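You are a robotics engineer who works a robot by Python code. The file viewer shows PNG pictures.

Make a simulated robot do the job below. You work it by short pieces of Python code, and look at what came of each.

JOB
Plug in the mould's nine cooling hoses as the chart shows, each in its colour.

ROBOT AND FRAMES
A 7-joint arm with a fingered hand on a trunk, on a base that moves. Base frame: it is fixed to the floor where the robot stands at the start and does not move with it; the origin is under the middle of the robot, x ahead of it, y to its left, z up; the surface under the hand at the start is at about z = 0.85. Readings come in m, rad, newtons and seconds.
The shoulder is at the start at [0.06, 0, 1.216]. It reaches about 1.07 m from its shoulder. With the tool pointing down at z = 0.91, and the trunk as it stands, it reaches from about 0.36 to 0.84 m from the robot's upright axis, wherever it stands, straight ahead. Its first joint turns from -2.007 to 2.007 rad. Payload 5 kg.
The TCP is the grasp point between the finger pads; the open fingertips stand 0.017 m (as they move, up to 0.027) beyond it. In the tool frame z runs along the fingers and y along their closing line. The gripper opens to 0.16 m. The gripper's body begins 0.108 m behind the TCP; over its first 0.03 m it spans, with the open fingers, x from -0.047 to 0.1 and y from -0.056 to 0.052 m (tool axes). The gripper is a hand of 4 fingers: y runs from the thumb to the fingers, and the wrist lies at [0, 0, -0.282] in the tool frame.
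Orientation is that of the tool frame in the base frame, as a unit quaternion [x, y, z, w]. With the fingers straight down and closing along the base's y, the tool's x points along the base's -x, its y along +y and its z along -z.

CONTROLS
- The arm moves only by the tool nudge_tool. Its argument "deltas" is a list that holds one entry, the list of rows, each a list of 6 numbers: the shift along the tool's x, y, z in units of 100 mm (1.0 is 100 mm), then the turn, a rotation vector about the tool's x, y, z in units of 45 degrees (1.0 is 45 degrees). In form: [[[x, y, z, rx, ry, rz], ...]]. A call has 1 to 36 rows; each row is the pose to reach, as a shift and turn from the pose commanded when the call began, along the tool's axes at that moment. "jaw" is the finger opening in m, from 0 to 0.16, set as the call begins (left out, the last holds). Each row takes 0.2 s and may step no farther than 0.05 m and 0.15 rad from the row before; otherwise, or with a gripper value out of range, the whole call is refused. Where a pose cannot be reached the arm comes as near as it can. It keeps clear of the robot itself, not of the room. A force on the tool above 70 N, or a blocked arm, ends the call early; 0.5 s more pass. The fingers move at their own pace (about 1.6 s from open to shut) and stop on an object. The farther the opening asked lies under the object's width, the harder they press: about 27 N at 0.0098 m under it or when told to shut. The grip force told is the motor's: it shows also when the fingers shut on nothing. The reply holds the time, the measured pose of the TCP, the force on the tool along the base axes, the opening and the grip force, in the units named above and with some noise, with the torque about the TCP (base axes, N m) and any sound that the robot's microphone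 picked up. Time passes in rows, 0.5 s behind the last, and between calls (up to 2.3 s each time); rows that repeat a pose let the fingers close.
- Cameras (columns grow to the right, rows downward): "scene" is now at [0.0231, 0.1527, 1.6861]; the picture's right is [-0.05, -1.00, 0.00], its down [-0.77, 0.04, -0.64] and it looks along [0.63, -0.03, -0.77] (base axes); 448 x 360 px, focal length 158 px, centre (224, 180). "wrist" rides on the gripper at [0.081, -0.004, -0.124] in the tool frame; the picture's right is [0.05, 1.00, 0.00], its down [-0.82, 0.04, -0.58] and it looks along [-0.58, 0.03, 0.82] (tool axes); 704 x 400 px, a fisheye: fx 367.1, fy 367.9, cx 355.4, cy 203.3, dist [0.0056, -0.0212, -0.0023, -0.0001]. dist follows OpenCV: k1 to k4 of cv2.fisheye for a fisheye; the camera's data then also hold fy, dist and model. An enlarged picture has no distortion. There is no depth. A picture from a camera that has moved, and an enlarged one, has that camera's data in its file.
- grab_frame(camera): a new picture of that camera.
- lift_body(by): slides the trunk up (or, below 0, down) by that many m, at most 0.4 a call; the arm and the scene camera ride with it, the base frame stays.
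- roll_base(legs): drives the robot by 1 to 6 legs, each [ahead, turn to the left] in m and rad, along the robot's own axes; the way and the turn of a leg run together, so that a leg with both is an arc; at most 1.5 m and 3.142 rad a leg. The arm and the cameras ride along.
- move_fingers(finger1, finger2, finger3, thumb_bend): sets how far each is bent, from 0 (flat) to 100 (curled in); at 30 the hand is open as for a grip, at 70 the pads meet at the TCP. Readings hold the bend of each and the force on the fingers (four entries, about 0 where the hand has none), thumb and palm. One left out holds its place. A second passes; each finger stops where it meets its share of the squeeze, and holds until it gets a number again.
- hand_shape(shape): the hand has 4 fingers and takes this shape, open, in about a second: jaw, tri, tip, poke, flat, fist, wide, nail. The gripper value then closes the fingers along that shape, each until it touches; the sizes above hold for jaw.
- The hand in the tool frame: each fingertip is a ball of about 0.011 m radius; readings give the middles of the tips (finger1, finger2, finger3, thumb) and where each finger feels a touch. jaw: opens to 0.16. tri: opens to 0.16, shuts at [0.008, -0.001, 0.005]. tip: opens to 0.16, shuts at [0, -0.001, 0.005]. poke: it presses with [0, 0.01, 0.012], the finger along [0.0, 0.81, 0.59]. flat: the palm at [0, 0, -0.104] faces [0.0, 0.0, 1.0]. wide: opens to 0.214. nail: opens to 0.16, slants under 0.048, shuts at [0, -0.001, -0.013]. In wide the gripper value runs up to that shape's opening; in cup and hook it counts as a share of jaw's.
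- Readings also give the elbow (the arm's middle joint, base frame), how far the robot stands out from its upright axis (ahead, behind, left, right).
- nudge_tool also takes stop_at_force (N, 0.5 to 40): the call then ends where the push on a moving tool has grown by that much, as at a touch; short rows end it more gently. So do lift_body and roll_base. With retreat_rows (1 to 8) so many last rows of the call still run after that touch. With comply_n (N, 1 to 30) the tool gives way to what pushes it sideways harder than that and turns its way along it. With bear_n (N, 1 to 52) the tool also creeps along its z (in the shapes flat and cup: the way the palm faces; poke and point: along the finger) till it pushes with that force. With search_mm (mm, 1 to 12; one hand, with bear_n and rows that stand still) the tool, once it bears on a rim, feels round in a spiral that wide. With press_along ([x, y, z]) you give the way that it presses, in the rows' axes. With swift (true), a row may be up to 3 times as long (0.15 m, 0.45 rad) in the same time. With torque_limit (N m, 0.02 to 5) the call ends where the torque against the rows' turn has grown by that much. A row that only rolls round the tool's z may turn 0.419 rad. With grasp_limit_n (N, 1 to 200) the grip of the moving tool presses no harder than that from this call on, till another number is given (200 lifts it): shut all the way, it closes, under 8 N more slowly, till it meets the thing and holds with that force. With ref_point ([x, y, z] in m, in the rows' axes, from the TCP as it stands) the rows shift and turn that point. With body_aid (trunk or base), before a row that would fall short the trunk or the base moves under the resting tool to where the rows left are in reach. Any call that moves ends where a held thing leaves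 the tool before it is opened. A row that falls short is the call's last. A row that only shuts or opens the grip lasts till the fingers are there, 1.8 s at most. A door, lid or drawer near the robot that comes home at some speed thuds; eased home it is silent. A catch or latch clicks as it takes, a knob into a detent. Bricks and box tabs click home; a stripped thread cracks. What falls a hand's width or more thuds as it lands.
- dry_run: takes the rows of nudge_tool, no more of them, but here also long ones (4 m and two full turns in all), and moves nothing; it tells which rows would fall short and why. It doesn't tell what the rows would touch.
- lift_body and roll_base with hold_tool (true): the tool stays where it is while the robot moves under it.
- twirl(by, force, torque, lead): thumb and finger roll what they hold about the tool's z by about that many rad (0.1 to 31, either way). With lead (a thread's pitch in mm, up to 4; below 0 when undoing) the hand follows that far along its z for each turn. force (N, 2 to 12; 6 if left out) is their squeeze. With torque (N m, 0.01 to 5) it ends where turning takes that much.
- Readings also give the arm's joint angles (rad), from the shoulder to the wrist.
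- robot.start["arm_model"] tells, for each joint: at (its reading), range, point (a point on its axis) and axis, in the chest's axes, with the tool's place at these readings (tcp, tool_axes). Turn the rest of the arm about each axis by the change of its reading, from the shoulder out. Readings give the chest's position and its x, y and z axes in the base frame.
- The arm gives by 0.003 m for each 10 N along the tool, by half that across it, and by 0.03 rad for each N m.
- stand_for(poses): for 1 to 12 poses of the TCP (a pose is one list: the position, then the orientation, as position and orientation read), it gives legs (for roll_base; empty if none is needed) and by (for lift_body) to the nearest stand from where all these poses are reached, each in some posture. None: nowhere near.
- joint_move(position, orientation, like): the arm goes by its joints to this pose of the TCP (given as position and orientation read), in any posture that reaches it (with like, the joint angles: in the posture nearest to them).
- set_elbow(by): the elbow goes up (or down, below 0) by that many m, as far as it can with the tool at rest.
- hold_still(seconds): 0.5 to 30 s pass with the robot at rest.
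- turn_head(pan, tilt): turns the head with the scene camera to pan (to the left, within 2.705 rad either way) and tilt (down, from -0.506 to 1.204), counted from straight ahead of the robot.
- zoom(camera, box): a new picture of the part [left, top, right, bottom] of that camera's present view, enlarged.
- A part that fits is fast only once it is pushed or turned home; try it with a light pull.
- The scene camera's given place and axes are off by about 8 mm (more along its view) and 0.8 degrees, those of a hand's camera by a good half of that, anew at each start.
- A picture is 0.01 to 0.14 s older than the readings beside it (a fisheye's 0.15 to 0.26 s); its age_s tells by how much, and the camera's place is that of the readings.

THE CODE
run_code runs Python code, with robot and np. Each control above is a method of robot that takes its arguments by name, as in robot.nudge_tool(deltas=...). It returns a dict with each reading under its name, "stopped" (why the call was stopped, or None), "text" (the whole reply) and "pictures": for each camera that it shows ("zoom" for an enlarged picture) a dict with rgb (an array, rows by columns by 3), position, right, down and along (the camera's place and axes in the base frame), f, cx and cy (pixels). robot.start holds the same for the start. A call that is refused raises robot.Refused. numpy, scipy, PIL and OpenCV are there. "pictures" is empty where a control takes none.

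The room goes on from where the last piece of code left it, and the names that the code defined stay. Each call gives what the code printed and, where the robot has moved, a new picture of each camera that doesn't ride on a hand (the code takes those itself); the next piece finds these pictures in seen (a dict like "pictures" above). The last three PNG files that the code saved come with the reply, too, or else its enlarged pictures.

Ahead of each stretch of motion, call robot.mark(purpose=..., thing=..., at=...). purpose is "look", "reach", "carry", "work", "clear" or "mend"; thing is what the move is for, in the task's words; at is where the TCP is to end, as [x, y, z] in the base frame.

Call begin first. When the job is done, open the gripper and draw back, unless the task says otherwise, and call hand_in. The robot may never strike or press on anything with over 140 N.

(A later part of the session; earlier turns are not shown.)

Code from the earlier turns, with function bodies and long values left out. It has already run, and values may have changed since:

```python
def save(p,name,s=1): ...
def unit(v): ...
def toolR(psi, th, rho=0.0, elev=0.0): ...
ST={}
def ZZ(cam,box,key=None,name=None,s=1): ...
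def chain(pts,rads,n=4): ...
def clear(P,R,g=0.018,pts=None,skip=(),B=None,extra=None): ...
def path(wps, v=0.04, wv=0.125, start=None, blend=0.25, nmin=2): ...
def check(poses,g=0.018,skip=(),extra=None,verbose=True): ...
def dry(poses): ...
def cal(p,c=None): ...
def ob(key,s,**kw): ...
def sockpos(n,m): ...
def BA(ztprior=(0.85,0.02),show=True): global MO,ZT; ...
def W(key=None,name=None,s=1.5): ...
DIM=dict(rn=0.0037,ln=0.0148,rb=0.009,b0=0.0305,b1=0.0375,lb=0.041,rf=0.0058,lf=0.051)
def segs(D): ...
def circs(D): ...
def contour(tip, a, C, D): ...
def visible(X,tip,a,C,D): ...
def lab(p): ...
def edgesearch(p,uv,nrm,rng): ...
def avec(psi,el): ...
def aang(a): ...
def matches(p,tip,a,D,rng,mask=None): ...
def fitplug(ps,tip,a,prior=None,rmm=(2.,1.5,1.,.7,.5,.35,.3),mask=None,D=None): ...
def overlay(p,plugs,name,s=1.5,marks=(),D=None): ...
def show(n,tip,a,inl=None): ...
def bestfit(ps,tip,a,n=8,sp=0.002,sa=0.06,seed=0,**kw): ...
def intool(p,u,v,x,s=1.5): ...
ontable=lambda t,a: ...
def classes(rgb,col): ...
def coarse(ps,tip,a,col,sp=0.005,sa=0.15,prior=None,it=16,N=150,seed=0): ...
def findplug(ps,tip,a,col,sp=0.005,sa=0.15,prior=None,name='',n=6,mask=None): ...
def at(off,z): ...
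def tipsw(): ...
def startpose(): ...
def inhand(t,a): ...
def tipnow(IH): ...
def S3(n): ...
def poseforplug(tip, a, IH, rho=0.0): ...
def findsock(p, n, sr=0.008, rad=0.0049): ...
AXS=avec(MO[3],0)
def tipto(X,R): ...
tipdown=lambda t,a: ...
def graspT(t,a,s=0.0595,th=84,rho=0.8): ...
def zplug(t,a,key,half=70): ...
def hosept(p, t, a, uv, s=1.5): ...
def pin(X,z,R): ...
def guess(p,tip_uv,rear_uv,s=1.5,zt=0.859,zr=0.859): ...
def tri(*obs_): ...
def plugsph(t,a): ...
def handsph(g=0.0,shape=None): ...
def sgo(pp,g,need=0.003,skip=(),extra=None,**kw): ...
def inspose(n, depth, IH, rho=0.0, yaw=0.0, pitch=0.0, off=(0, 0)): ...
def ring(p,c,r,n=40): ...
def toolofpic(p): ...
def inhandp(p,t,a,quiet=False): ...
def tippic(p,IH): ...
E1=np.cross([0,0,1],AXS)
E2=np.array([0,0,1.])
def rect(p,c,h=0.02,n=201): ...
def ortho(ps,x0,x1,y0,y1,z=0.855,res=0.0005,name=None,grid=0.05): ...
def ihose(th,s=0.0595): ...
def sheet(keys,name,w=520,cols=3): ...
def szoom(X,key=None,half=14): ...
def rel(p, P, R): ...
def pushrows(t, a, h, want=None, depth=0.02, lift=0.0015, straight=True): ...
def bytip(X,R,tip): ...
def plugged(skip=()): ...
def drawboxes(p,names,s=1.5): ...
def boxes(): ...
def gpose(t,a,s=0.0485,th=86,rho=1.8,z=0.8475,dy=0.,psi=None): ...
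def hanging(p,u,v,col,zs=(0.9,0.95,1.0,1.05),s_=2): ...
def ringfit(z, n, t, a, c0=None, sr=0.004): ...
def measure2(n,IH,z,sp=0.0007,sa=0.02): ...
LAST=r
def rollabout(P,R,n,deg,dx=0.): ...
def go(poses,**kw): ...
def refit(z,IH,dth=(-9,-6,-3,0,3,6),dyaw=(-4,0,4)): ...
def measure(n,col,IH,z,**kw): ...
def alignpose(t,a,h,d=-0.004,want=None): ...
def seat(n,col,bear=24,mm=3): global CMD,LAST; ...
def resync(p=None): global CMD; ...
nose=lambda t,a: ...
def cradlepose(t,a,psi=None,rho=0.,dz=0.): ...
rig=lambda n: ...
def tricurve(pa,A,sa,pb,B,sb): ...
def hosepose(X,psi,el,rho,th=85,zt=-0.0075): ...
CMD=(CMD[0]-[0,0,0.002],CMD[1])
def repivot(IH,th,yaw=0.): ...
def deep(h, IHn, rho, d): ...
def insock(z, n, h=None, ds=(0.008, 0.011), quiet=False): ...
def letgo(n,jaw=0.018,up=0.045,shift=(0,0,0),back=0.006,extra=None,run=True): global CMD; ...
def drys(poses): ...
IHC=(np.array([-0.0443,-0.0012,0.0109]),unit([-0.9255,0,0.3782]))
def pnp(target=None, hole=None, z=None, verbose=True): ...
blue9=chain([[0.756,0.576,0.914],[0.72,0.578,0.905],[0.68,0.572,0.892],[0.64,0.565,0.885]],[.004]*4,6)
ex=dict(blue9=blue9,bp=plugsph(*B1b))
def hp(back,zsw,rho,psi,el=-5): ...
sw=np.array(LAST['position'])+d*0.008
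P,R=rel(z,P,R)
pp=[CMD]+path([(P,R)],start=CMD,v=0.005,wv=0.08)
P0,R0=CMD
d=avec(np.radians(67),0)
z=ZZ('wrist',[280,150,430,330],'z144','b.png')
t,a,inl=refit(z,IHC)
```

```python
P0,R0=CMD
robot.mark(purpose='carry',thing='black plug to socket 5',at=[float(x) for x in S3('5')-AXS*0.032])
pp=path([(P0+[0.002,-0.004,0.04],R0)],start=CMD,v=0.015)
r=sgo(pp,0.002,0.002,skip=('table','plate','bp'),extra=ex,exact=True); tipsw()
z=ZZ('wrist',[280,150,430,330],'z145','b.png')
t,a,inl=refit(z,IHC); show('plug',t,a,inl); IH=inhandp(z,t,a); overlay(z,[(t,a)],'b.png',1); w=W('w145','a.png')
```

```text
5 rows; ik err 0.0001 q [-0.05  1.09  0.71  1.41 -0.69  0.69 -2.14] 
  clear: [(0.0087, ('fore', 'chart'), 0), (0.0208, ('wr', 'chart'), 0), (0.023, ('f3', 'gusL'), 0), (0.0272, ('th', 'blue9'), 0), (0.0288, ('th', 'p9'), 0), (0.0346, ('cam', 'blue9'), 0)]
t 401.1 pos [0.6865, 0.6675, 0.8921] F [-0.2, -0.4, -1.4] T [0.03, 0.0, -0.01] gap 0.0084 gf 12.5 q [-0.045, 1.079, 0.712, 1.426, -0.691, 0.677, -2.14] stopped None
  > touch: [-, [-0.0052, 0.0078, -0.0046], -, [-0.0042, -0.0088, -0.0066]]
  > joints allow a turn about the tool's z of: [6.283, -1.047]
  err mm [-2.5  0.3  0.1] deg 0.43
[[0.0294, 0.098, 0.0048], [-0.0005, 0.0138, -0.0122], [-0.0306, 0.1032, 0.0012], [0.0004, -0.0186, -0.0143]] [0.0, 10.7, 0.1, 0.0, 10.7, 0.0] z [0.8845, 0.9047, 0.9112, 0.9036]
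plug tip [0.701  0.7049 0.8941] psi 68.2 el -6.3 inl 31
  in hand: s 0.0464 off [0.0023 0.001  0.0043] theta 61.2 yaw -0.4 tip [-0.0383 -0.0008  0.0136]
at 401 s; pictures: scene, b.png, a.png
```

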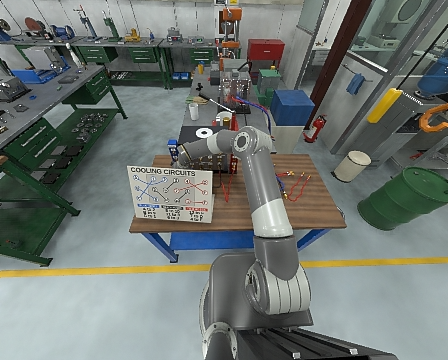

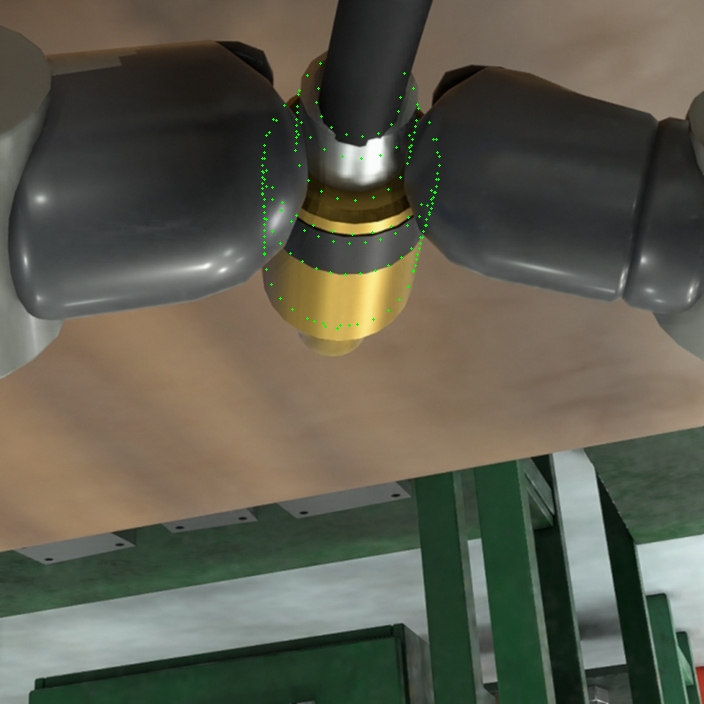

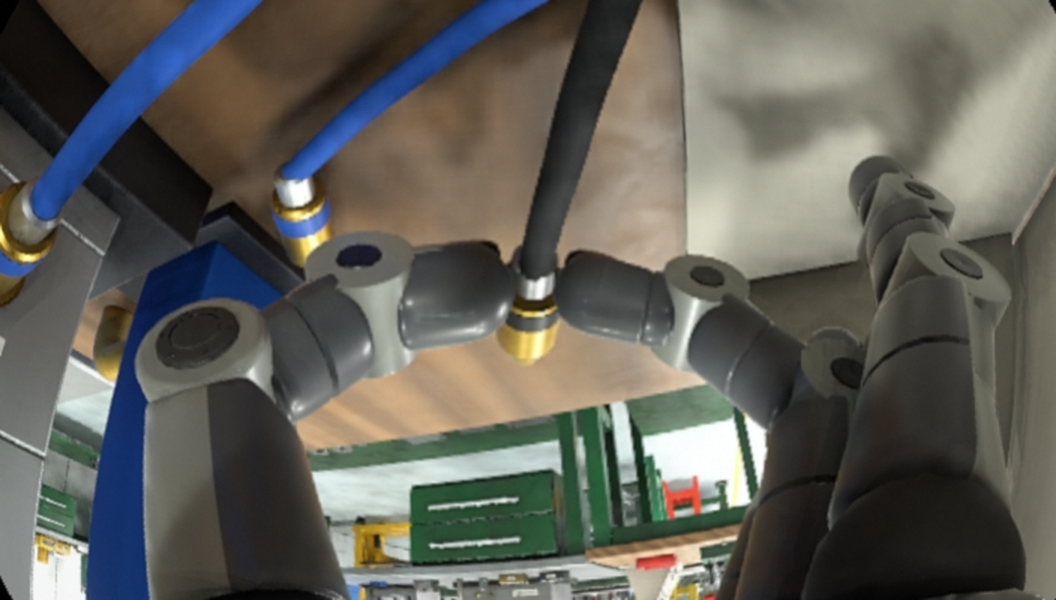

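```python
import linecache,re
codes={k:''.join(linecache.getlines(k)) for k in list(linecache.cache) if re.match(r'code\d+',k)}
ks=sorted(codes,key=lambda k:int(k[4:]))
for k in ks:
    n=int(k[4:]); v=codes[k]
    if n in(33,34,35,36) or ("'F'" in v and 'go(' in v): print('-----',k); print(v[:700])
sheet(['w16','w17','w18'],'a.png',w=700,cols=3)
```

```text
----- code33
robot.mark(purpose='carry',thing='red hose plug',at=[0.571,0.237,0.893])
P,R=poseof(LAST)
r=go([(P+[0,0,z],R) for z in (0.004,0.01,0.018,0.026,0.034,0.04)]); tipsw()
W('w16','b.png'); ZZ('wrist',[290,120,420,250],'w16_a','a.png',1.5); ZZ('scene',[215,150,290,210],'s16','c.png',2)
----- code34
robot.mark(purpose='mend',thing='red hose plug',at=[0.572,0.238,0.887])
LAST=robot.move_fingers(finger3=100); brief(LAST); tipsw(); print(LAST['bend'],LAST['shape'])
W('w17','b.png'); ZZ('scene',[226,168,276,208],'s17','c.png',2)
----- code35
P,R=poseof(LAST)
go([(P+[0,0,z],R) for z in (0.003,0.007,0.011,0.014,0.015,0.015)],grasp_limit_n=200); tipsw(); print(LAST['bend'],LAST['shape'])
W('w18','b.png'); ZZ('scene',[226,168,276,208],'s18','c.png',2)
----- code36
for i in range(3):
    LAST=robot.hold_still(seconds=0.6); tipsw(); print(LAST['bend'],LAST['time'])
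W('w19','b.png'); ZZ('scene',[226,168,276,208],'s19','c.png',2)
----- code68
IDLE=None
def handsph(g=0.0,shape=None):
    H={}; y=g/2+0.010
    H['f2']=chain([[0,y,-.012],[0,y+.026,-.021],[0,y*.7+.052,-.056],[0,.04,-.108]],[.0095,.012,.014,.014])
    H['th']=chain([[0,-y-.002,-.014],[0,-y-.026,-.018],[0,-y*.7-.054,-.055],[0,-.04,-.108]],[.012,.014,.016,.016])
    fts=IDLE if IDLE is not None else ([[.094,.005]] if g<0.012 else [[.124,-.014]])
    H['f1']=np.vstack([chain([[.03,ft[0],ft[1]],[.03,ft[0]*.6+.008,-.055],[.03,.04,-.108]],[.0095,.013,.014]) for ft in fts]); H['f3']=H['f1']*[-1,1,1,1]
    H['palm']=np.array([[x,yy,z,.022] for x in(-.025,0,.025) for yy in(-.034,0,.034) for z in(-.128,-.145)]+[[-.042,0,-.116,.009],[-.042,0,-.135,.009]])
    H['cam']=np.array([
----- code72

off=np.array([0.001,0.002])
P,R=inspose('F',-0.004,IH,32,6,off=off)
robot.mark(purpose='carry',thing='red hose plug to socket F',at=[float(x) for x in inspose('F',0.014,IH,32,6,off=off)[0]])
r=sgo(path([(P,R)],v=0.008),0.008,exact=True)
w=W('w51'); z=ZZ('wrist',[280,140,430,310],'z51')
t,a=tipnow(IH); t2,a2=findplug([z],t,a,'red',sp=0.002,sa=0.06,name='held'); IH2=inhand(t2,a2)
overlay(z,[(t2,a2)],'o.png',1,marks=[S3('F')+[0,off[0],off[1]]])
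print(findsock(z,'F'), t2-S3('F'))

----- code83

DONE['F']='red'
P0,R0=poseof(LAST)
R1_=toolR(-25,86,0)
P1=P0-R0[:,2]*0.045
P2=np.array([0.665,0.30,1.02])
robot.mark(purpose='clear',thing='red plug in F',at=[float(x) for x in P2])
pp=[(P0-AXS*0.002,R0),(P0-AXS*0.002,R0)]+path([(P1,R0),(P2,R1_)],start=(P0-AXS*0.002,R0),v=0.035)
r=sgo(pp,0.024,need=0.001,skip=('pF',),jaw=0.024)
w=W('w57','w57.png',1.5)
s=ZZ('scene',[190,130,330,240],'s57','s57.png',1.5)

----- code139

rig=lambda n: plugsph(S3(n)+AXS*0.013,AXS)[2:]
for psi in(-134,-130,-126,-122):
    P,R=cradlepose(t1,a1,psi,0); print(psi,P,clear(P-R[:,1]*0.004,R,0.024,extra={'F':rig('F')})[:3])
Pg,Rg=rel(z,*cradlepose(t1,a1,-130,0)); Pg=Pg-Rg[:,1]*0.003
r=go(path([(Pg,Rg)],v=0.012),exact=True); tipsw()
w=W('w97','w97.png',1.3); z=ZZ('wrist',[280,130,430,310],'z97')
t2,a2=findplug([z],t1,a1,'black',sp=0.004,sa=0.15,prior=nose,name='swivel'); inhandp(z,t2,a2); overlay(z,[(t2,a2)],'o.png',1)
at 401 s; pictures: none, as the robot has not moved
```

```python
t,a=tippic(z,(np.array([-0.0406,-0.001,0.0114]),unit([-0.922,-0.01,0.387])))
t,a,inl=bestfit([z],t,a,n=8,sp=0.0005,sa=0.02,rmm=(.8,.5,.35,.3,.25)); show('',t,a,inl); IH=inhandp(z,t,a); print(LAST['bend'])
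k1=chain([[0.756,0.396,0.974],[0.70,0.398,0.972],[0.64,0.41,0.955],[0.60,0.44,0.93],[0.64,0.458,0.91],[0.756,0.456,0.914]],[.004]*6,6)
ex=dict(k1=k1,blue9=blue9)
for rho in(0,48,52,55,58,62):
    for yaw in(0,2):
        P,R=inspose('5',0.014,IH,rho,yaw); print(rho,yaw,clear(P,R,0.008,extra=dict(plugged(),**ex))[:4],clear(P,R,0.016,extra=dict(plugged(),**ex))[:2])
```

```text
tip [0.7022 0.706  0.8976] psi 67.1 el 0.5 inl 67
  in hand: s 0.0469 off [0.0025 0.0011 0.0064] theta 68.1 yaw -1.0 tip [-0.0409 -0.0012  0.0109]
[24.0, 73.0, 18.0, 58.0]
0 0 [(-0.0085, 'f3', 'postL'), (0.0134, 'palm', 'top'), (0.0138, 'f3', 'top'), (0.0211, 'th', 'mould')] [(0.001, 'f3', 'postL'), (0.0134, 'palm', 'top')]
0 2 [(-0.0052, 'f3', 'postL'), (0.0133, 'palm', 'top'), (0.0154, 'f3', 'top'), (0.0197, 'th', 'mould')] [(0.0044, 'f3', 'postL'), (0.0133, 'palm', 'top')]
48 0 [(-0.002, 'f3', 'postL'), (0.0007, 'f3', 'mould'), (0.0066, 'f3', 'top'), (0.0203, 'th', 'p10')] [(-0.0091, 'f3', 'top'), (-0.0008, 'f3', 'postL')]
48 2 [(-0.0006, 'f3', 'postL'), (0.0035, 'f3', 'mould'), (0.0087, 'f3', 'top'), (0.0182, 'th', 'p10')] [(-0.0051, 'f3', 'top'), (0.0035, 'f3', 'postL')]
52 0 [(-0.0009, 'f3', 'mould'), (0.0031, 'f3', 'postL'), (0.0067, 'f3', 'top'), (0.0169, 'th', 'p10')] [(-0.0091, 'f3', 'top'), (0.0023, 'f3', 'postL')]
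52 2 [(0.0011, 'f3', 'mould'), (0.0041, 'f3', 'postL'), (0.0089, 'f3', 'top'), (0.0148, 'th', 'p10')] [(-0.0051, 'f3', 'top'), (0.0061, 'f3', 'postL')]
55 0 [(-0.0033, 'f3', 'mould'), (0.0069, 'f3', 'top'), (0.0071, 'f3', 'postL'), (0.0141, 'th', 'p10')] [(-0.0104, 'f3', 'top'), (0.0039, 'f3', 'mould')]
55 2 [(-0.0006, 'f3', 'mould'), (0.008, 'f3', 'postL'), (0.0087, 'f3', 'top'), (0.0122, 'th', 'p10')] [(-0.0075, 'f3', 'top'), (0.0072, 'f3', 'mould')]
58 0 [(-0.0039, 'f3', 'mould'), (0.0067, 'f3', 'top'), (0.0109, 'th', 'p10'), (0.0113, 'f3', 'postL')] [(-0.0119, 'f3', 'top'), (0.002, 'f3', 'mould')]
58 2 [(-0.0008, 'f3', 'mould'), (0.0085, 'f3', 'top'), (0.0088, 'th', 'p10'), (0.012, 'f3', 'postL')] [(-0.0075, 'f3', 'top'), (0.0059, 'f3', 'mould')]
62 0 [(-0.0039, 'f3', 'mould'), (0.0065, 'f3', 'top'), (0.0067, 'th', 'p10'), (0.0171, 'f3', 'postL')] [(-0.0119, 'f3', 'top'), (0.0019, 'f3', 'mould')]
62 2 [(-0.0008, 'f3', 'mould'), (0.0044, 'th', 'p10'), (0.0076, 'f3', 'top'), (0.0177, 'f3', 'postL')] [(-0.0075, 'f3', 'top'), (0.0019, 'th', 'p10')]
at 401 s; pictures: none, as the robot has not moved
```

```python
for k in ['w16','w17','w18','w19','w20']: print(k,ST[k].get('meta'))
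sheet(['w16','w17','w18','w19'],'sh.png',w=700,cols=2)
print(codes['code32'][:600]); print(codes['code37'][:600])
```

```text
w16 {'position': [0.572, 0.2384, 0.8872], 'orientation': [0.985, -0.061, -0.159, 0.012], 'chest position': [0.0448, 0.2502, 1.216], 'chest axes': [[1.0, 0.0084, -0.0001], [-0.0084, 1.0, 0.0], [0.0001, 0.0, 1.0]], 'head pan, tilt': [-0.047, 0.883], 'robot x, y, heading': [0.0428, 0.257, 0.009], 'joint angles': [0.066, 0.796, 0.042, 1.756, -0.34, 1.066, 1.424]}
w17 {'position': [0.5719, 0.2385, 0.8871], 'orientation': [0.985, -0.061, -0.159, 0.012], 'chest position': [0.0448, 0.2502, 1.216], 'chest axes': [[1.0, 0.0084, -0.0001], [-0.0084, 1.0, 0.0], [0.0001, 0.0, 1.0]], 'head pan, tilt': [-0.047, 0.883], 'robot x, y, heading': [0.0428, 0.257, 0.009], 'joint angles': [0.066, 0.796, 0.042, 1.756, -0.339, 1.066, 1.424]}
w18 {'position': [0.5707, 0.2359, 0.901], 'orientation': [0.985, -0.061, -0.159, 0.012], 'chest position': [0.0448, 0.2502, 1.216], 'chest axes': [[1.0, 0.0084, -0.0001], [-0.0084, 1.0, 0.0], [0.0001, 0.0, 1.0]], 'head pan, tilt': [-0.047, 0.883], 'robot x, y, heading': [0.0428, 0.257, 0.009], 'joint angles': [0.065, 0.768, 0.04, 1.759, -0.346, 1.098, 1.41]}
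w19 {'position': [0.5707, 0.2359, 0.901], 'orientation': [0.985, -0.061, -0.159, 0.012], 'chest position': [0.0448, 0.2502, 1.216], 'chest axes': [[1.0, 0.0084, -0.0001], [-0.0084, 1.0, 0.0], [0.0001, 0.0, 1.0]], 'head pan, tilt': [-0.047, 0.883], 'robot x, y, heading': [0.0428, 0.257, 0.009], 'joint angles': [0.065, 0.768, 0.04, 1.759, -0.346, 1.098, 1.41]}
w20 {'position': [0.5863, 0.2403, 0.8962], 'orientation': [0.996, -0.064, -0.069, 0.0], 'chest position': [0.0447, 0.2505, 1.216], 'chest axes': [[1.0, 0.0084, 0.0], [-0.0084, 1.0, -0.0003], [0.0, 0.0003, 1.0]], 'head pan, tilt': [-0.047, 0.883], 'robot x, y, heading': [0.0428, 0.257, 0.009], 'joint angles': [0.079, 0.698, 0.051, 1.885, -0.255, 0.813, 1.494]}
P,R=poseof(LAST)
r=go([(P,R)]*6,jaw=0.0,grasp_limit_n=7,bear_n=5); tipsw()
ZZ('wrist',[290,120,420,250],'w15_a','a.png',1.5); ZZ('scene',[226,168,276,208],'s15','c.png',2)
ZZ('wrist',[280,50,410,180],'w19_a')
t,a=findplug([ST['w19_a']],t+[-0.002,0,0],a,'red',name='R1R',prior=ontable)
psi=np.degrees(aang(a)[0]); Rg=toolR(psi,82,0.5); NP=np.array([0,-0.0015,-0.013]); gp=t-a*0.0485; gp[2]=0.862; G=gp-Rg@NP; ey=unit(Rg[:,1]*[1,1,0])
robot.mark(purpose='reach',thing='red hose plug',at=[float(x) for x in G])
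P,R=poseof(LAST)
pp=path([(at(0,0.895),Rg)],v=0.004,wv=0.02); print(len(pp))
go(pp,jaw=0.024); tipsw(); print(LAST['bend'],LAST['shape'])
W('w20','b.png'); ZZ('scene',[226,168,276,208],'s20','c.png',2)
at 401 s; pictures: sh.png
```

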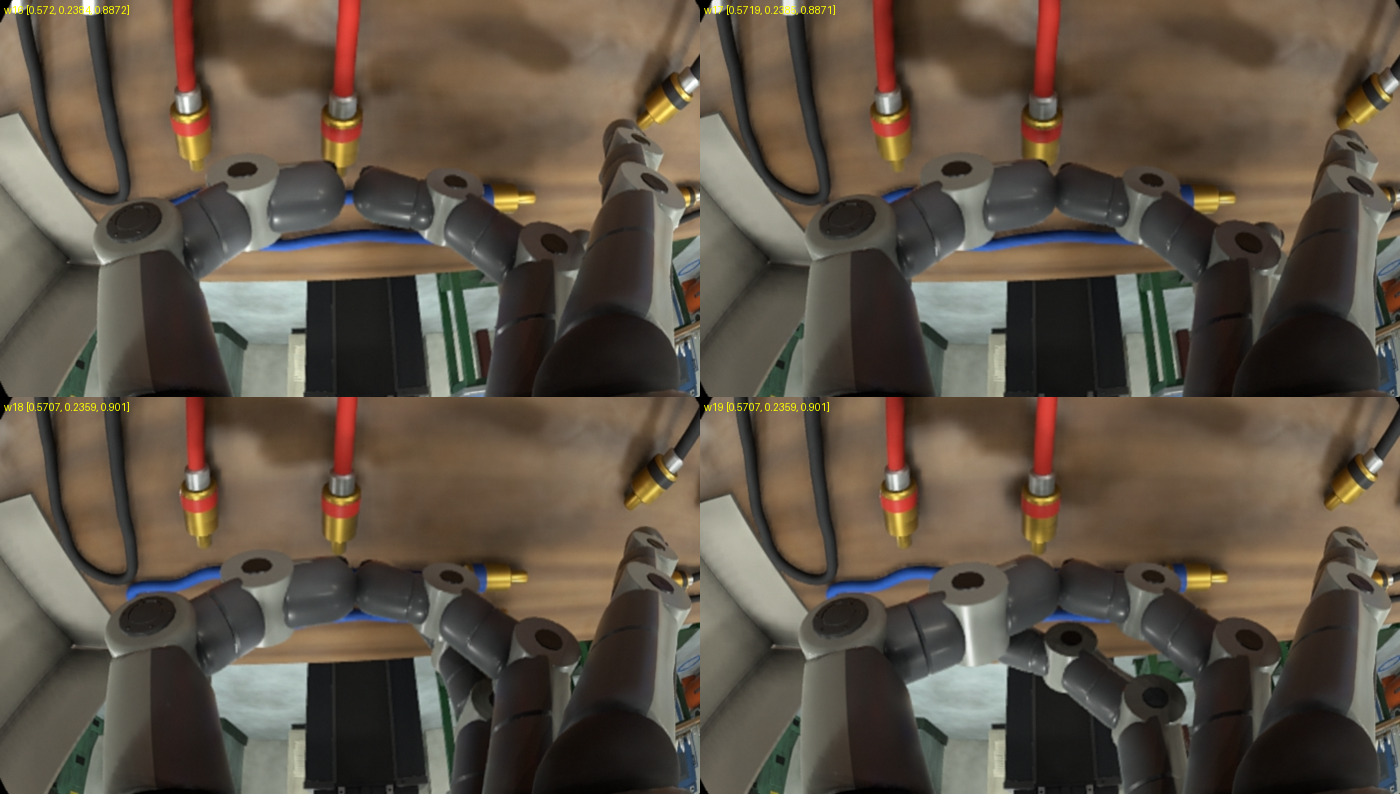

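```python
Ps,Rs=inspose('5',-0.017,IH,0,3.5)
P0,R0=CMD
pp=path([(np.array([0.70,0.655,0.935]),toolR(55,68,3)),(np.array([0.722,0.605,0.965]),toolR(22,68,1)),(Ps,Rs)],start=CMD,v=0.03,wv=0.125)
r=sgo(pp,0.008,0.005,skip=('table','plate'),extra=ex,exact=True); tipsw()
z=ZZ('wrist',[280,150,440,320],'z146'); ZLAST=z; w=W('w146','a.png')
t,a,h,ih=measure('5','black',IH,z,dth=(-2,0,2),dyaw=(-1,0,1))
```

```text
11 rows; ik err 0.0000 q [-0.46  0.76  0.1   1.54 -0.63  0.63 -0.92] 
  clear: [(0.0232, ('cam', 'chart'), 7), (0.0249, ('f3', 'gusL'), 0), (0.0273, ('palm', 'chart'), 6), (0.0283, ('f3', 'postL'), 10), (0.03, ('fore', 'chart'), 0), (0.0326, ('wr', 'chart'), 0)]
t 403.9 pos [0.7357, 0.5746, 0.9686] F [0.0, -0.9, -0.5] T [0.0, -0.02, 0.01] gap 0.0045 gf 27.5 q [-0.457, 0.752, 0.105, 1.548, -0.63, 0.634, -0.909] stopped None
  > touch: [-, [-0.0016, 0.0048, -0.0048], -, [-0.0014, -0.0061, -0.0047]]
  > joints allow a turn about the tool's z of: [5.236, -2.269]
  err mm [-0.8  0.6 -0.2] deg 0.27
[[0.0298, 0.096, 0.004], [0.0002, 0.0119, -0.0129], [-0.0306, 0.1032, 0.0012], [0.0007, -0.0147, -0.015]] [0.1, 22.4, 0.0, 0.1, 22.8, 0.1] z [0.954, 0.9805, 0.9791, 0.9822]
held tip [0.7802 0.5766 0.9719] psi 0.3 el 1.7 inl 13
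  in hand: s 0.0512 off [0.0034 0.0016 0.0096] theta 70.0 yaw -3.8 tip [-0.0446 -0.0033  0.0141]
  hole off [ 4.5 -7.5] ring [ 1.6 -0.4] r 5.1 sc -0.85  tip-hole mm [-15.3  -0.9  -1.7]
at 404 s; pictures: scene, a.png, o.png
```

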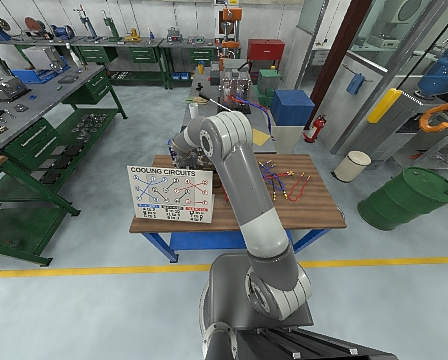

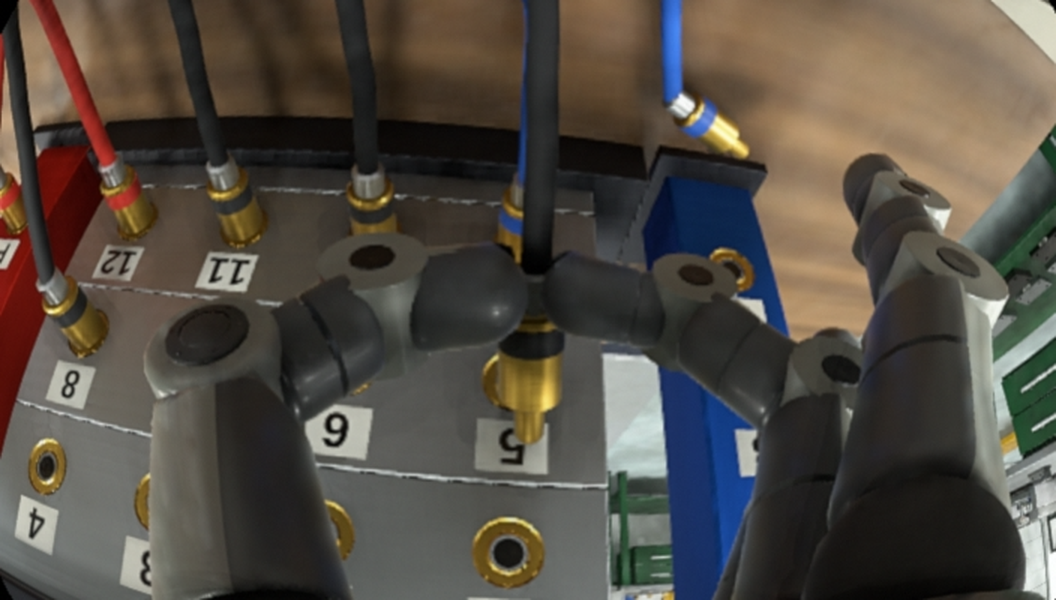

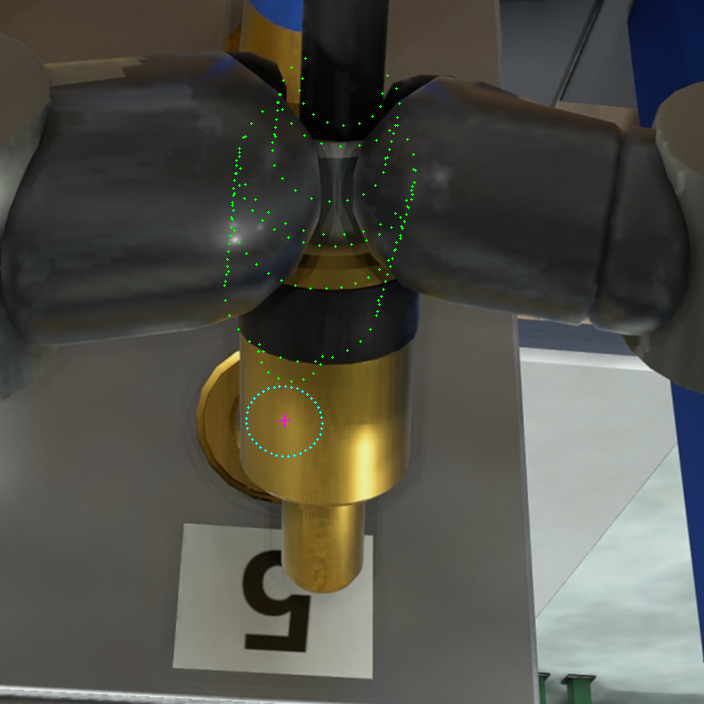

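```python
t,a,inl=refit(z,repivot(IHC,95),dth=(-9,-6,-3,0,3,6,9),dyaw=(-2,0,2)); show('held',t,a,inl); IH=inhandp(z,t,a); overlay(z,[(t,a)],'o.png',1)
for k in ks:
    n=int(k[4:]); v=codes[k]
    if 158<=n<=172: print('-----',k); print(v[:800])
```

```text
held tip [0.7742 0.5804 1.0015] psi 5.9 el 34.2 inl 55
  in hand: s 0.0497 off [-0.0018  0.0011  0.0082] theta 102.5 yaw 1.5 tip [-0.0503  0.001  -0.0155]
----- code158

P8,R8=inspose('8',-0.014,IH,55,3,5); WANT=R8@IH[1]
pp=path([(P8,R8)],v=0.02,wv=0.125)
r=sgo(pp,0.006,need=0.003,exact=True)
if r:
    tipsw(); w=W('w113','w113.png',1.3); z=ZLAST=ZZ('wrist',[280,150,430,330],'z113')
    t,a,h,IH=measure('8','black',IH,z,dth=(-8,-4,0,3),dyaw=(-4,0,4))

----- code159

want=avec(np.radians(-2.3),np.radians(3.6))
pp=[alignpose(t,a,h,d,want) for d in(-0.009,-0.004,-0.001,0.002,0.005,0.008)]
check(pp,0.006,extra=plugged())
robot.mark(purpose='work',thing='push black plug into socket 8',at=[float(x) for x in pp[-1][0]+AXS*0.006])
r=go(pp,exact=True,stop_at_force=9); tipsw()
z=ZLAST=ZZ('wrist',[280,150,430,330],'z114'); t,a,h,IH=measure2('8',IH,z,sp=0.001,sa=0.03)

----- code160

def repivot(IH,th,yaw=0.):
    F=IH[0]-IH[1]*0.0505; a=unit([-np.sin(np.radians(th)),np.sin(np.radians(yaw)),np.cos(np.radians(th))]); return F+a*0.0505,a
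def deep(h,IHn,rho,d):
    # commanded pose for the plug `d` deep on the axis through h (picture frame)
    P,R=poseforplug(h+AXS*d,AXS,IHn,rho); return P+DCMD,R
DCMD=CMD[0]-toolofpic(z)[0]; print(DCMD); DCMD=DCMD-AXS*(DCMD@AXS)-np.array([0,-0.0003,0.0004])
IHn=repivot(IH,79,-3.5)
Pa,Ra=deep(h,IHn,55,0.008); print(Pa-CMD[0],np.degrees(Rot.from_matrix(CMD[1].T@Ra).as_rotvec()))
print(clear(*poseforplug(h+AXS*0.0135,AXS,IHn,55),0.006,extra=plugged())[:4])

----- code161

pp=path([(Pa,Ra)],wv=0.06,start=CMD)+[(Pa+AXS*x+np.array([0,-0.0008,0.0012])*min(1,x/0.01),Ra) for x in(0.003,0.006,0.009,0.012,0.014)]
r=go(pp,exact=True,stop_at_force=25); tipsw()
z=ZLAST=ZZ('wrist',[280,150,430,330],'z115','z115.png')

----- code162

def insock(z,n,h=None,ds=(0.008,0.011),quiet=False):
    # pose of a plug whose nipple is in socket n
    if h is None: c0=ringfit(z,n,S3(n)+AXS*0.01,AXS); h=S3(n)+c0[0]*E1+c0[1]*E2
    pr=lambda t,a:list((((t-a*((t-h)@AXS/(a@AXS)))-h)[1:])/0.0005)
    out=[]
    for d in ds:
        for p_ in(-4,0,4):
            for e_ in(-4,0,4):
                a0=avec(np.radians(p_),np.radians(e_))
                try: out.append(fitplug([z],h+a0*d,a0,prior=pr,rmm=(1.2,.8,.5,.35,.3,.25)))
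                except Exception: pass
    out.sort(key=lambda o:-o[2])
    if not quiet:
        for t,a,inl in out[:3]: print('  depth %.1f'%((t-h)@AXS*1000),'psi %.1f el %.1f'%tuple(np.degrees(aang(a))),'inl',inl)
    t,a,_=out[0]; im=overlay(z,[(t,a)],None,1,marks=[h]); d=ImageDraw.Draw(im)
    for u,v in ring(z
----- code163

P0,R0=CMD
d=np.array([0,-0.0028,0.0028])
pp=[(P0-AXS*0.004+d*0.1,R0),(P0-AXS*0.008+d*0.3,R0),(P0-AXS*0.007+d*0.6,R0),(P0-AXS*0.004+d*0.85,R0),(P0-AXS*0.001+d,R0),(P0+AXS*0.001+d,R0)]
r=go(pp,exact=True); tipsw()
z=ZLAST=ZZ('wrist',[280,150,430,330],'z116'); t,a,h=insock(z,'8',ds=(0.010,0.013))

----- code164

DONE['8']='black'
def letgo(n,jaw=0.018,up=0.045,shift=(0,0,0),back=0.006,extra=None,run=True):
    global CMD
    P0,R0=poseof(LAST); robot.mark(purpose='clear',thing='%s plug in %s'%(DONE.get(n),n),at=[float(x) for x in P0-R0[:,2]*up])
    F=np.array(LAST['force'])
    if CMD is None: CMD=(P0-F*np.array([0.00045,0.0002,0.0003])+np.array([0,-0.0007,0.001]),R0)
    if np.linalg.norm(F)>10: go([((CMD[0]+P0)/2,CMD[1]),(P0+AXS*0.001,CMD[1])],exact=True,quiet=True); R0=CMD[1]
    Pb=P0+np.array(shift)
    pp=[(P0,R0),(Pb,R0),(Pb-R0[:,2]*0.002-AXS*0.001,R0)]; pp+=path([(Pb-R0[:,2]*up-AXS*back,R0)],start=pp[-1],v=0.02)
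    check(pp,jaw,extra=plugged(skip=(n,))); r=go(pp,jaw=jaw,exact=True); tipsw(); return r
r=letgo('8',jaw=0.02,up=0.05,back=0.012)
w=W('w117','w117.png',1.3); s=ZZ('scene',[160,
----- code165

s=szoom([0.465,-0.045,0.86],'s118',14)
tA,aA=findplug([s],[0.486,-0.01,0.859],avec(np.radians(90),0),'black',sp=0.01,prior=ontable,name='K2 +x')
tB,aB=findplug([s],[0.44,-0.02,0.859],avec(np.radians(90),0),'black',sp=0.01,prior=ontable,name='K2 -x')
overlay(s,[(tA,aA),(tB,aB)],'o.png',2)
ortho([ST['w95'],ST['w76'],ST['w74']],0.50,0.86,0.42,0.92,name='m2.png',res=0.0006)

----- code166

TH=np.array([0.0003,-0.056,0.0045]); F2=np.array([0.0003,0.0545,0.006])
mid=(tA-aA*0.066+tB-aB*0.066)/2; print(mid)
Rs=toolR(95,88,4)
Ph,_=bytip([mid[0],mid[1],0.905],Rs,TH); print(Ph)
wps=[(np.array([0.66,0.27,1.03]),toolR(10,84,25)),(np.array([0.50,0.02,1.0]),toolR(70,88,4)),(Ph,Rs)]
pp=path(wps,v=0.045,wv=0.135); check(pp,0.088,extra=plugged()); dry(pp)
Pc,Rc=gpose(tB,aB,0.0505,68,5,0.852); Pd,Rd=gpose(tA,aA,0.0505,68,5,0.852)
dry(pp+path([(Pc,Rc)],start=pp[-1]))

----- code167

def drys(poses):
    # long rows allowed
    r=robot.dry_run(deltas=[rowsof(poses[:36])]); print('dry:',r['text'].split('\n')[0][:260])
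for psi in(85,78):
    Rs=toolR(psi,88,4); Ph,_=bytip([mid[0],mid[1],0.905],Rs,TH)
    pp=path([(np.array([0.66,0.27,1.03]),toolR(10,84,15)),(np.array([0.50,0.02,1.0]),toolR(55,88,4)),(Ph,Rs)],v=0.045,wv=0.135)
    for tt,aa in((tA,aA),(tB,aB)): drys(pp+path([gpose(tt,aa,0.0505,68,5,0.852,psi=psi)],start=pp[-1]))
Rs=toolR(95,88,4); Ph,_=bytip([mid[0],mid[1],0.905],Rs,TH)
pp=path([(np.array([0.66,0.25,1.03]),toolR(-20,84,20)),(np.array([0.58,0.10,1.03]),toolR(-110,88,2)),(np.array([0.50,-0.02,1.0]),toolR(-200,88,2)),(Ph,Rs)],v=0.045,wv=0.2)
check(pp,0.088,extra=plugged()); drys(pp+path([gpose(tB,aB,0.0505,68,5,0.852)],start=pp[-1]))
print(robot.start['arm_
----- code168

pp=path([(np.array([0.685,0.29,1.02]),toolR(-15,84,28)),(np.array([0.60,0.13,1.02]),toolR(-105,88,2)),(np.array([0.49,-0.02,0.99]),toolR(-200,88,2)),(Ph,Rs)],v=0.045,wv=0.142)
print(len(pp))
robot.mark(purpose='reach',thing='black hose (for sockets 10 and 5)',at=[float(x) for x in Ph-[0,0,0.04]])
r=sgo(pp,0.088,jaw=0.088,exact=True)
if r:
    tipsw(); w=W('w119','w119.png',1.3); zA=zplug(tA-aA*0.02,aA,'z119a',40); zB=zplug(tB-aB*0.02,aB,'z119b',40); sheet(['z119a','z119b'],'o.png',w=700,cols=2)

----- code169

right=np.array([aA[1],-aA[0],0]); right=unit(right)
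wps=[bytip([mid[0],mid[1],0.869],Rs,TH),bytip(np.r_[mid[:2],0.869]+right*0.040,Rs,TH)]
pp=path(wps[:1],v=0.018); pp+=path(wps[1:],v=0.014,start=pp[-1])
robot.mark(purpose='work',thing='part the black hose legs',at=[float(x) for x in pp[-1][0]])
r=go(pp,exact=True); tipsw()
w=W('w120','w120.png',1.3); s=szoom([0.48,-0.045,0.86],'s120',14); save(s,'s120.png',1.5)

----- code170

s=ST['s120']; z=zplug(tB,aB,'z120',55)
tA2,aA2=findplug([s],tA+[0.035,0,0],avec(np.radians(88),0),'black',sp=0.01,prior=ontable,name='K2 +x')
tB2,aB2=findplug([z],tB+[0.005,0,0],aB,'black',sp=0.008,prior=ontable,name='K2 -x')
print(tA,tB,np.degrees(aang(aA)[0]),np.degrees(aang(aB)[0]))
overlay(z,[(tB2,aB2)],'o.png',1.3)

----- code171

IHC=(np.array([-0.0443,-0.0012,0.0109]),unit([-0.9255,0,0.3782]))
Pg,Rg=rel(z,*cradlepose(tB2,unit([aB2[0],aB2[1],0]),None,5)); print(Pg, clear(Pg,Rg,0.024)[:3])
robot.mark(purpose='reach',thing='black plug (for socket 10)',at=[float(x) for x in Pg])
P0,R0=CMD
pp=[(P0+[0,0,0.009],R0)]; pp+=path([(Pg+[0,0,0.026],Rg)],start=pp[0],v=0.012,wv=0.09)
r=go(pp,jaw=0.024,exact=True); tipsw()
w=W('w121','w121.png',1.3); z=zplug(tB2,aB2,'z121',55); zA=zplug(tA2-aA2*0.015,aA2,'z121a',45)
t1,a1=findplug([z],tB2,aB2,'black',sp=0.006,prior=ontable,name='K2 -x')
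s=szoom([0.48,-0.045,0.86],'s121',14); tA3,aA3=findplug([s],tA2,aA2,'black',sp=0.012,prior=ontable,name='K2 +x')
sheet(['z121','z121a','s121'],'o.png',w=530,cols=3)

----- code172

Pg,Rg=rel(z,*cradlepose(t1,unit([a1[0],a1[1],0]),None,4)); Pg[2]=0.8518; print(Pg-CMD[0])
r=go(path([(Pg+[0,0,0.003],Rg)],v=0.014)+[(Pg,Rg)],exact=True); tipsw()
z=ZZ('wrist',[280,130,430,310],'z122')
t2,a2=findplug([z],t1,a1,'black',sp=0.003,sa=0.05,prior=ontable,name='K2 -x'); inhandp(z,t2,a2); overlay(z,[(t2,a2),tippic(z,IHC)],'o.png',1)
at 404 s; pictures: o.png
```

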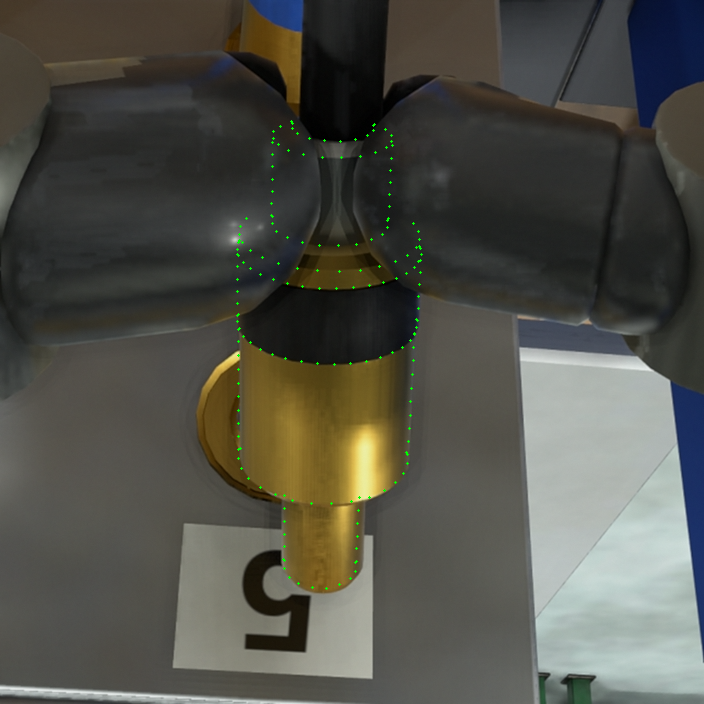

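```python
print(DIM)
c1=ringfit(z,'5',t,a); print('ring',np.round(c1*1000,1))
zz=ZZ('wrist',[295,325,385,400]); uv,c0,r0,sc=findsock(zz,'1'); print('sock 1',np.round(c0*1000,1),sc)
h=S3('5')+c1[0]*E1+c1[1]*E2
for el in(19,20,22):
    for d in(-0.004,0.004):
        P,R=poseforplug(h+AXS*d,avec(np.radians(3.5),np.radians(el)),IH,0); print(el,d,np.round(P,4),clear(P,R,0.005,extra=dict(plugged(),**ex))[:3])
```

```text
{'rn': 0.004, 'ln': 0.0142, 'rb': 0.009, 'b0': 0.0313, 'b1': 0.0394, 'lb': 0.0423, 'rf': 0.0058, 'lf': 0.0523}
ring [ 1.6 -0.4]
sock 1 [1.5 0.7] 0.8787234
19 -0.004 [0.7434 0.575  0.9525] [(0.0049, 'palm', 'top'), (0.0149, 'f3', 'top'), (0.0155, 'palm', 'mould')]
19 0.004 [0.7514 0.575  0.9525] [(-0.0025, 'palm', 'top'), (0.0075, 'palm', 'mould'), (0.0079, 'f3', 'top')]
20 -0.004 [0.7437 0.575  0.9517] [(0.0067, 'palm', 'top'), (0.0165, 'f3', 'postL'), (0.0165, 'f3', 'top')]
20 0.004 [0.7517 0.575  0.9517] [(-0.0008, 'palm', 'top'), (0.0085, 'f3', 'postL'), (0.0092, 'palm', 'mould')]
22 -0.004 [0.7445 0.5751 0.95  ] [(0.0102, 'palm', 'top'), (0.0157, 'f3', 'postL'), (0.0198, 'f3', 'top')]
22 0.004 [0.7525 0.5751 0.95  ] [(0.0026, 'palm', 'top'), (0.0077, 'f3', 'postL'), (0.0126, 'palm', 'mould')]
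at 404 s; pictures: 696_zoom.png
```

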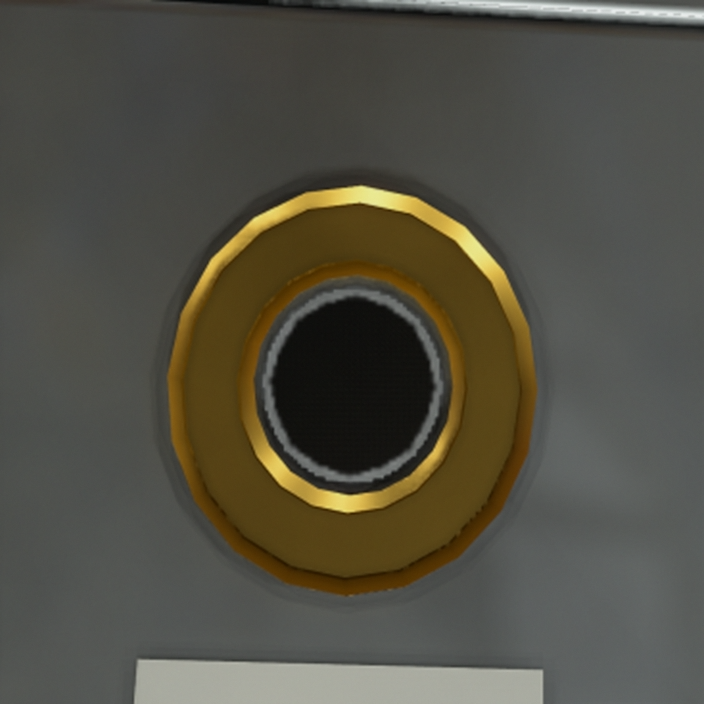

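```python
h=S3('5')+0.0015*E1+0.000*E2
want=avec(np.radians(3),np.radians(22))
P,R=alignpose(t,a,h,-0.006,want)
pp=path([(P,R)],start=CMD,v=0.012,wv=0.08)
r=sgo(pp,0.005,0.004,extra=ex,exact=True); tipsw()
z=ZZ('wrist',[275,160,445,340],'z147'); ZLAST=z
t,a,inl=refit(z,IH,dth=(-4,-2,0,2,4),dyaw=(-2,0,2)); show('held',t,a,inl); IH=inhandp(z,t,a)
t,a,h,IH=measure2('5',IH,z)
```

```text
5 rows; ik err 0.0000 q [-0.35  0.9   0.21  1.28 -0.57  0.97 -1.19] 
  clear: [(0.0094, ('palm', 'top'), 4), (0.0146, ('f3', 'postL'), 4), (0.0187, ('f3', 'top'), 4), (0.02, ('palm', 'mould'), 4), (0.0257, ('f3', 'mould'), 4), (0.0283, ('cam', 'chart'), 0)]
t 405.5 pos [0.7435, 0.5733, 0.9508] F [0.9, -0.2, -1.2] T [0.04, 0.05, 0.03] gap 0.0033 gf 26.4 q [-0.346, 0.897, 0.218, 1.293, -0.56, 0.962, -1.187] stopped None
  > touch: [-, [-0.0023, 0.0042, -0.0038], -, [-0.0013, -0.0058, -0.0056]]
  > joints allow a turn about the tool's z of: [5.236, -1.92]
  err mm [-2.   0.5  0.1] deg 0.41
[[0.0298, 0.096, 0.004], [-0.0005, 0.0109, -0.0117], [-0.0306, 0.1032, 0.0012], [-0.0003, -0.0143, -0.0131]] [0.0, 22.5, 0.0, 0.0, 22.9, 0.0] z [0.9441, 0.9627, 0.9571, 0.9634]
held tip [0.7894 0.575  0.9731] psi 3.3 el 23.0 inl 51
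  in hand: s 0.0498 off [-0.0023  0.0008  0.0095] theta 103.5 yaw 1.8 tip [-0.0506  0.0009 -0.015 ]
held tip [0.7893 0.575  0.973 ] psi 3.3 el 22.8 inl 51
  in hand: s 0.0498 off [-0.0022  0.0008  0.0094] theta 103.3 yaw 1.8 tip [-0.0506  0.0009 -0.015 ]
  hole off [-1.8 -1. ]  tip-hole mm [-6.1  0.9  0. ]
at 405 s; pictures: scene, o.png
```

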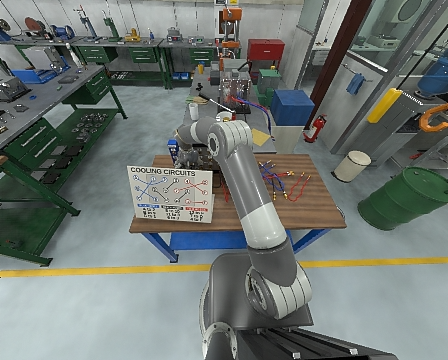

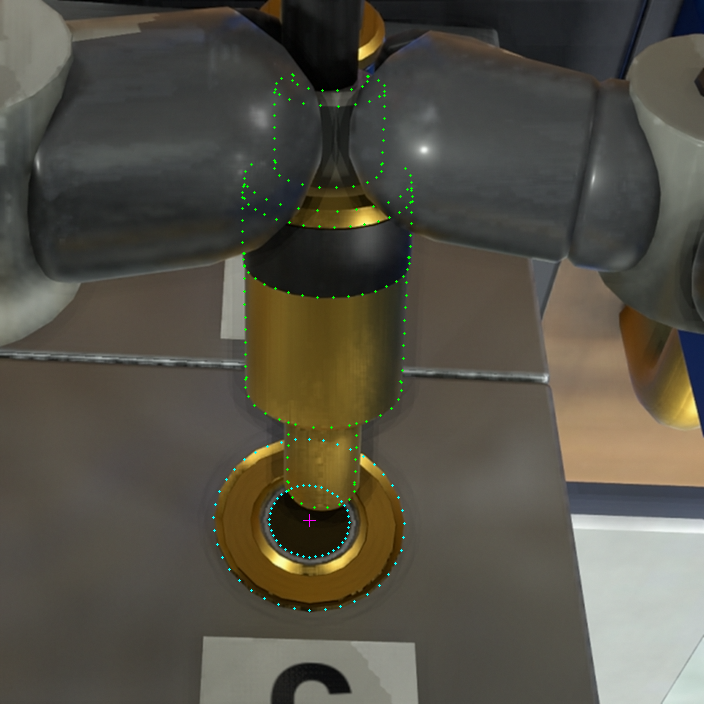

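```python
Pp,Rp=toolofpic(z); DC=CMD[0]-Pp; Fh=IH[0]-IH[1]*0.0505
def arcpose(d,el,tau,psi=2.5,hy=1.7):
    a_=avec(np.radians(psi),np.radians(el)); tip=h+AXS*d+np.array([0,0,max(d,0)*np.tan(np.radians(el))*0.5+0.0003]); R=toolR(hy,90-tau,0)
    return tip-a_*0.0505-R@Fh+DC,R
tau0=np.degrees(np.arcsin(CMD[1][0,2])); print(tau0,DC)
pp=[arcpose(*x) for x in[(-0.002,23,tau0),(0.001,23,tau0),(0.003,22,tau0+.5),(0.0042,16,13),(0.0052,10,15.5),(0.0065,5,18),(0.008,2,19)]]
for p in pp: print(np.round(p[0]-CMD[0],4))
robot.mark(purpose='work',thing='push black plug into socket 5',at=[float(x) for x in pp[-1][0]+AXS*0.006])
r=sgo(pp,0.004,0.001,extra=ex,exact=True,stop_at_force=11); tipsw()
z=ZZ('wrist',[275,140,445,320],'z148'); ZLAST=z
save(z,'b.png',1)
```

```text
9.637929521355698 [ 0.0036 -0.0003  0.0008]
[ 0.0042 -0.0003  0.0001]
[ 0.0072 -0.0003  0.0003]
[ 0.0089 -0.0003  0.0015]
[ 0.0085 -0.0004  0.0065]
[ 0.0085 -0.0005  0.0115]
[ 0.0094 -0.0005  0.0156]
[ 0.0108 -0.0005  0.0181]
7 rows; ik err 0.0001 q [-0.42  0.82  0.14  1.41 -0.61  0.76 -1.  ] 
  clear: [(0.0014, ('palm', 'top'), 2), (0.0037, ('f3', 'postL'), 6), (0.011, ('f3', 'top'), 2), (0.0121, ('palm', 'mould'), 2), (0.018, ('f3', 'mould'), 2), (0.028, ('wr', 'top'), 2)]
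t 407.4 pos [0.7502, 0.5735, 0.9672] F [-5.7, -0.1, -4.5] T [-0.02, 0.06, 0.02] gap 0.0 gf 26.3 q [-0.415, 0.813, 0.141, 1.426, -0.609, 0.761, -0.995] stopped None
  > touch: [-, [-0.0039, 0.0056, -0.0013], -, [-0.0041, -0.0066, -0.0022]]
  > joints allow a turn about the tool's z of: [5.236, -2.269]
  err mm [-6.1  1.2 -1.6] deg 0.51
[[0.0298, 0.096, 0.004], [0.0006, 0.0104, -0.0111], [-0.0306, 0.1032, 0.0012], [-0.0002, -0.014, -0.0133]] [0.0, 24.8, 0.0, 0.0, 24.3, 0.1] z [0.9542, 0.9776, 0.9761, 0.9798]
at 407 s; pictures: scene, b.png
```

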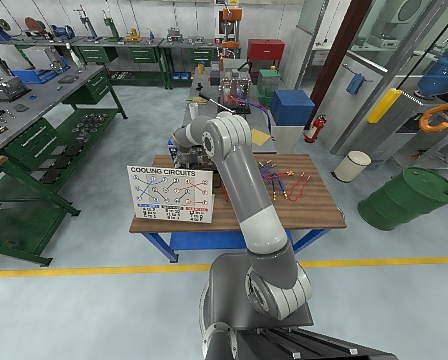

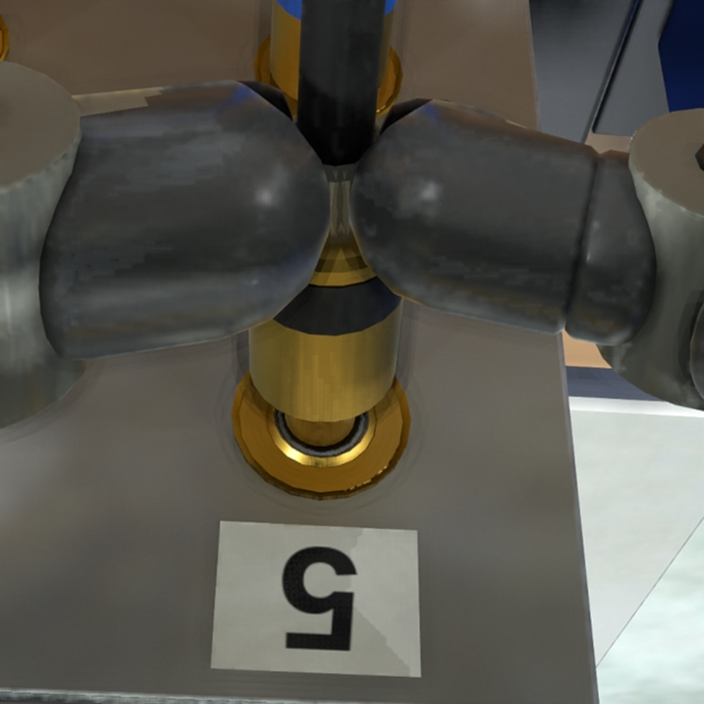

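```python
c0=ringfit(z,'5',S3('5')+AXS*0.005,avec(0.03,0.15)); h=S3('5')+c0[0]*E1+c0[1]*E2; print(np.round(c0*1000,1))
pr=lambda t,a:list((((t-a*((t-h)@AXS/(a@AXS)))-h)[1:])/0.0008)
out=[]
for d in(0.003,0.006):
    for e_ in(0,4,8,12,16):
        for p_ in(0,3):
            a0=avec(np.radians(p_),np.radians(e_))
            try: out.append(fitplug([z],h+a0*d,a0,prior=pr,rmm=(1.2,.8,.5,.35,.3,.25)))
            except Exception: pass
out.sort(key=lambda o:-o[2])
for t,a,inl in out[:4]: print('  depth %.1f'%((t-h)@AXS*1000),'psi %.1f el %.1f'%tuple(np.degrees(aang(a))),'inl',inl)
t,a,_=out[0]; inhandp(z,t,a); overlay(z,[(t,a)],'o.png',1.3,marks=[h])
```

```text
[0.6 0.8]
  depth 6.0 psi 2.9 el 8.1 inl 43
  depth 6.0 psi 2.9 el 8.1 inl 43
  depth 6.0 psi 2.9 el 8.1 inl 43
  depth 7.0 psi 3.1 el -0.5 inl 23
  in hand: s 0.0524 off [0.0021 0.0009 0.0114] theta 79.6 yaw 1.1 tip [-0.0494  0.0003  0.0079]
at 407 s; pictures: o.png
```

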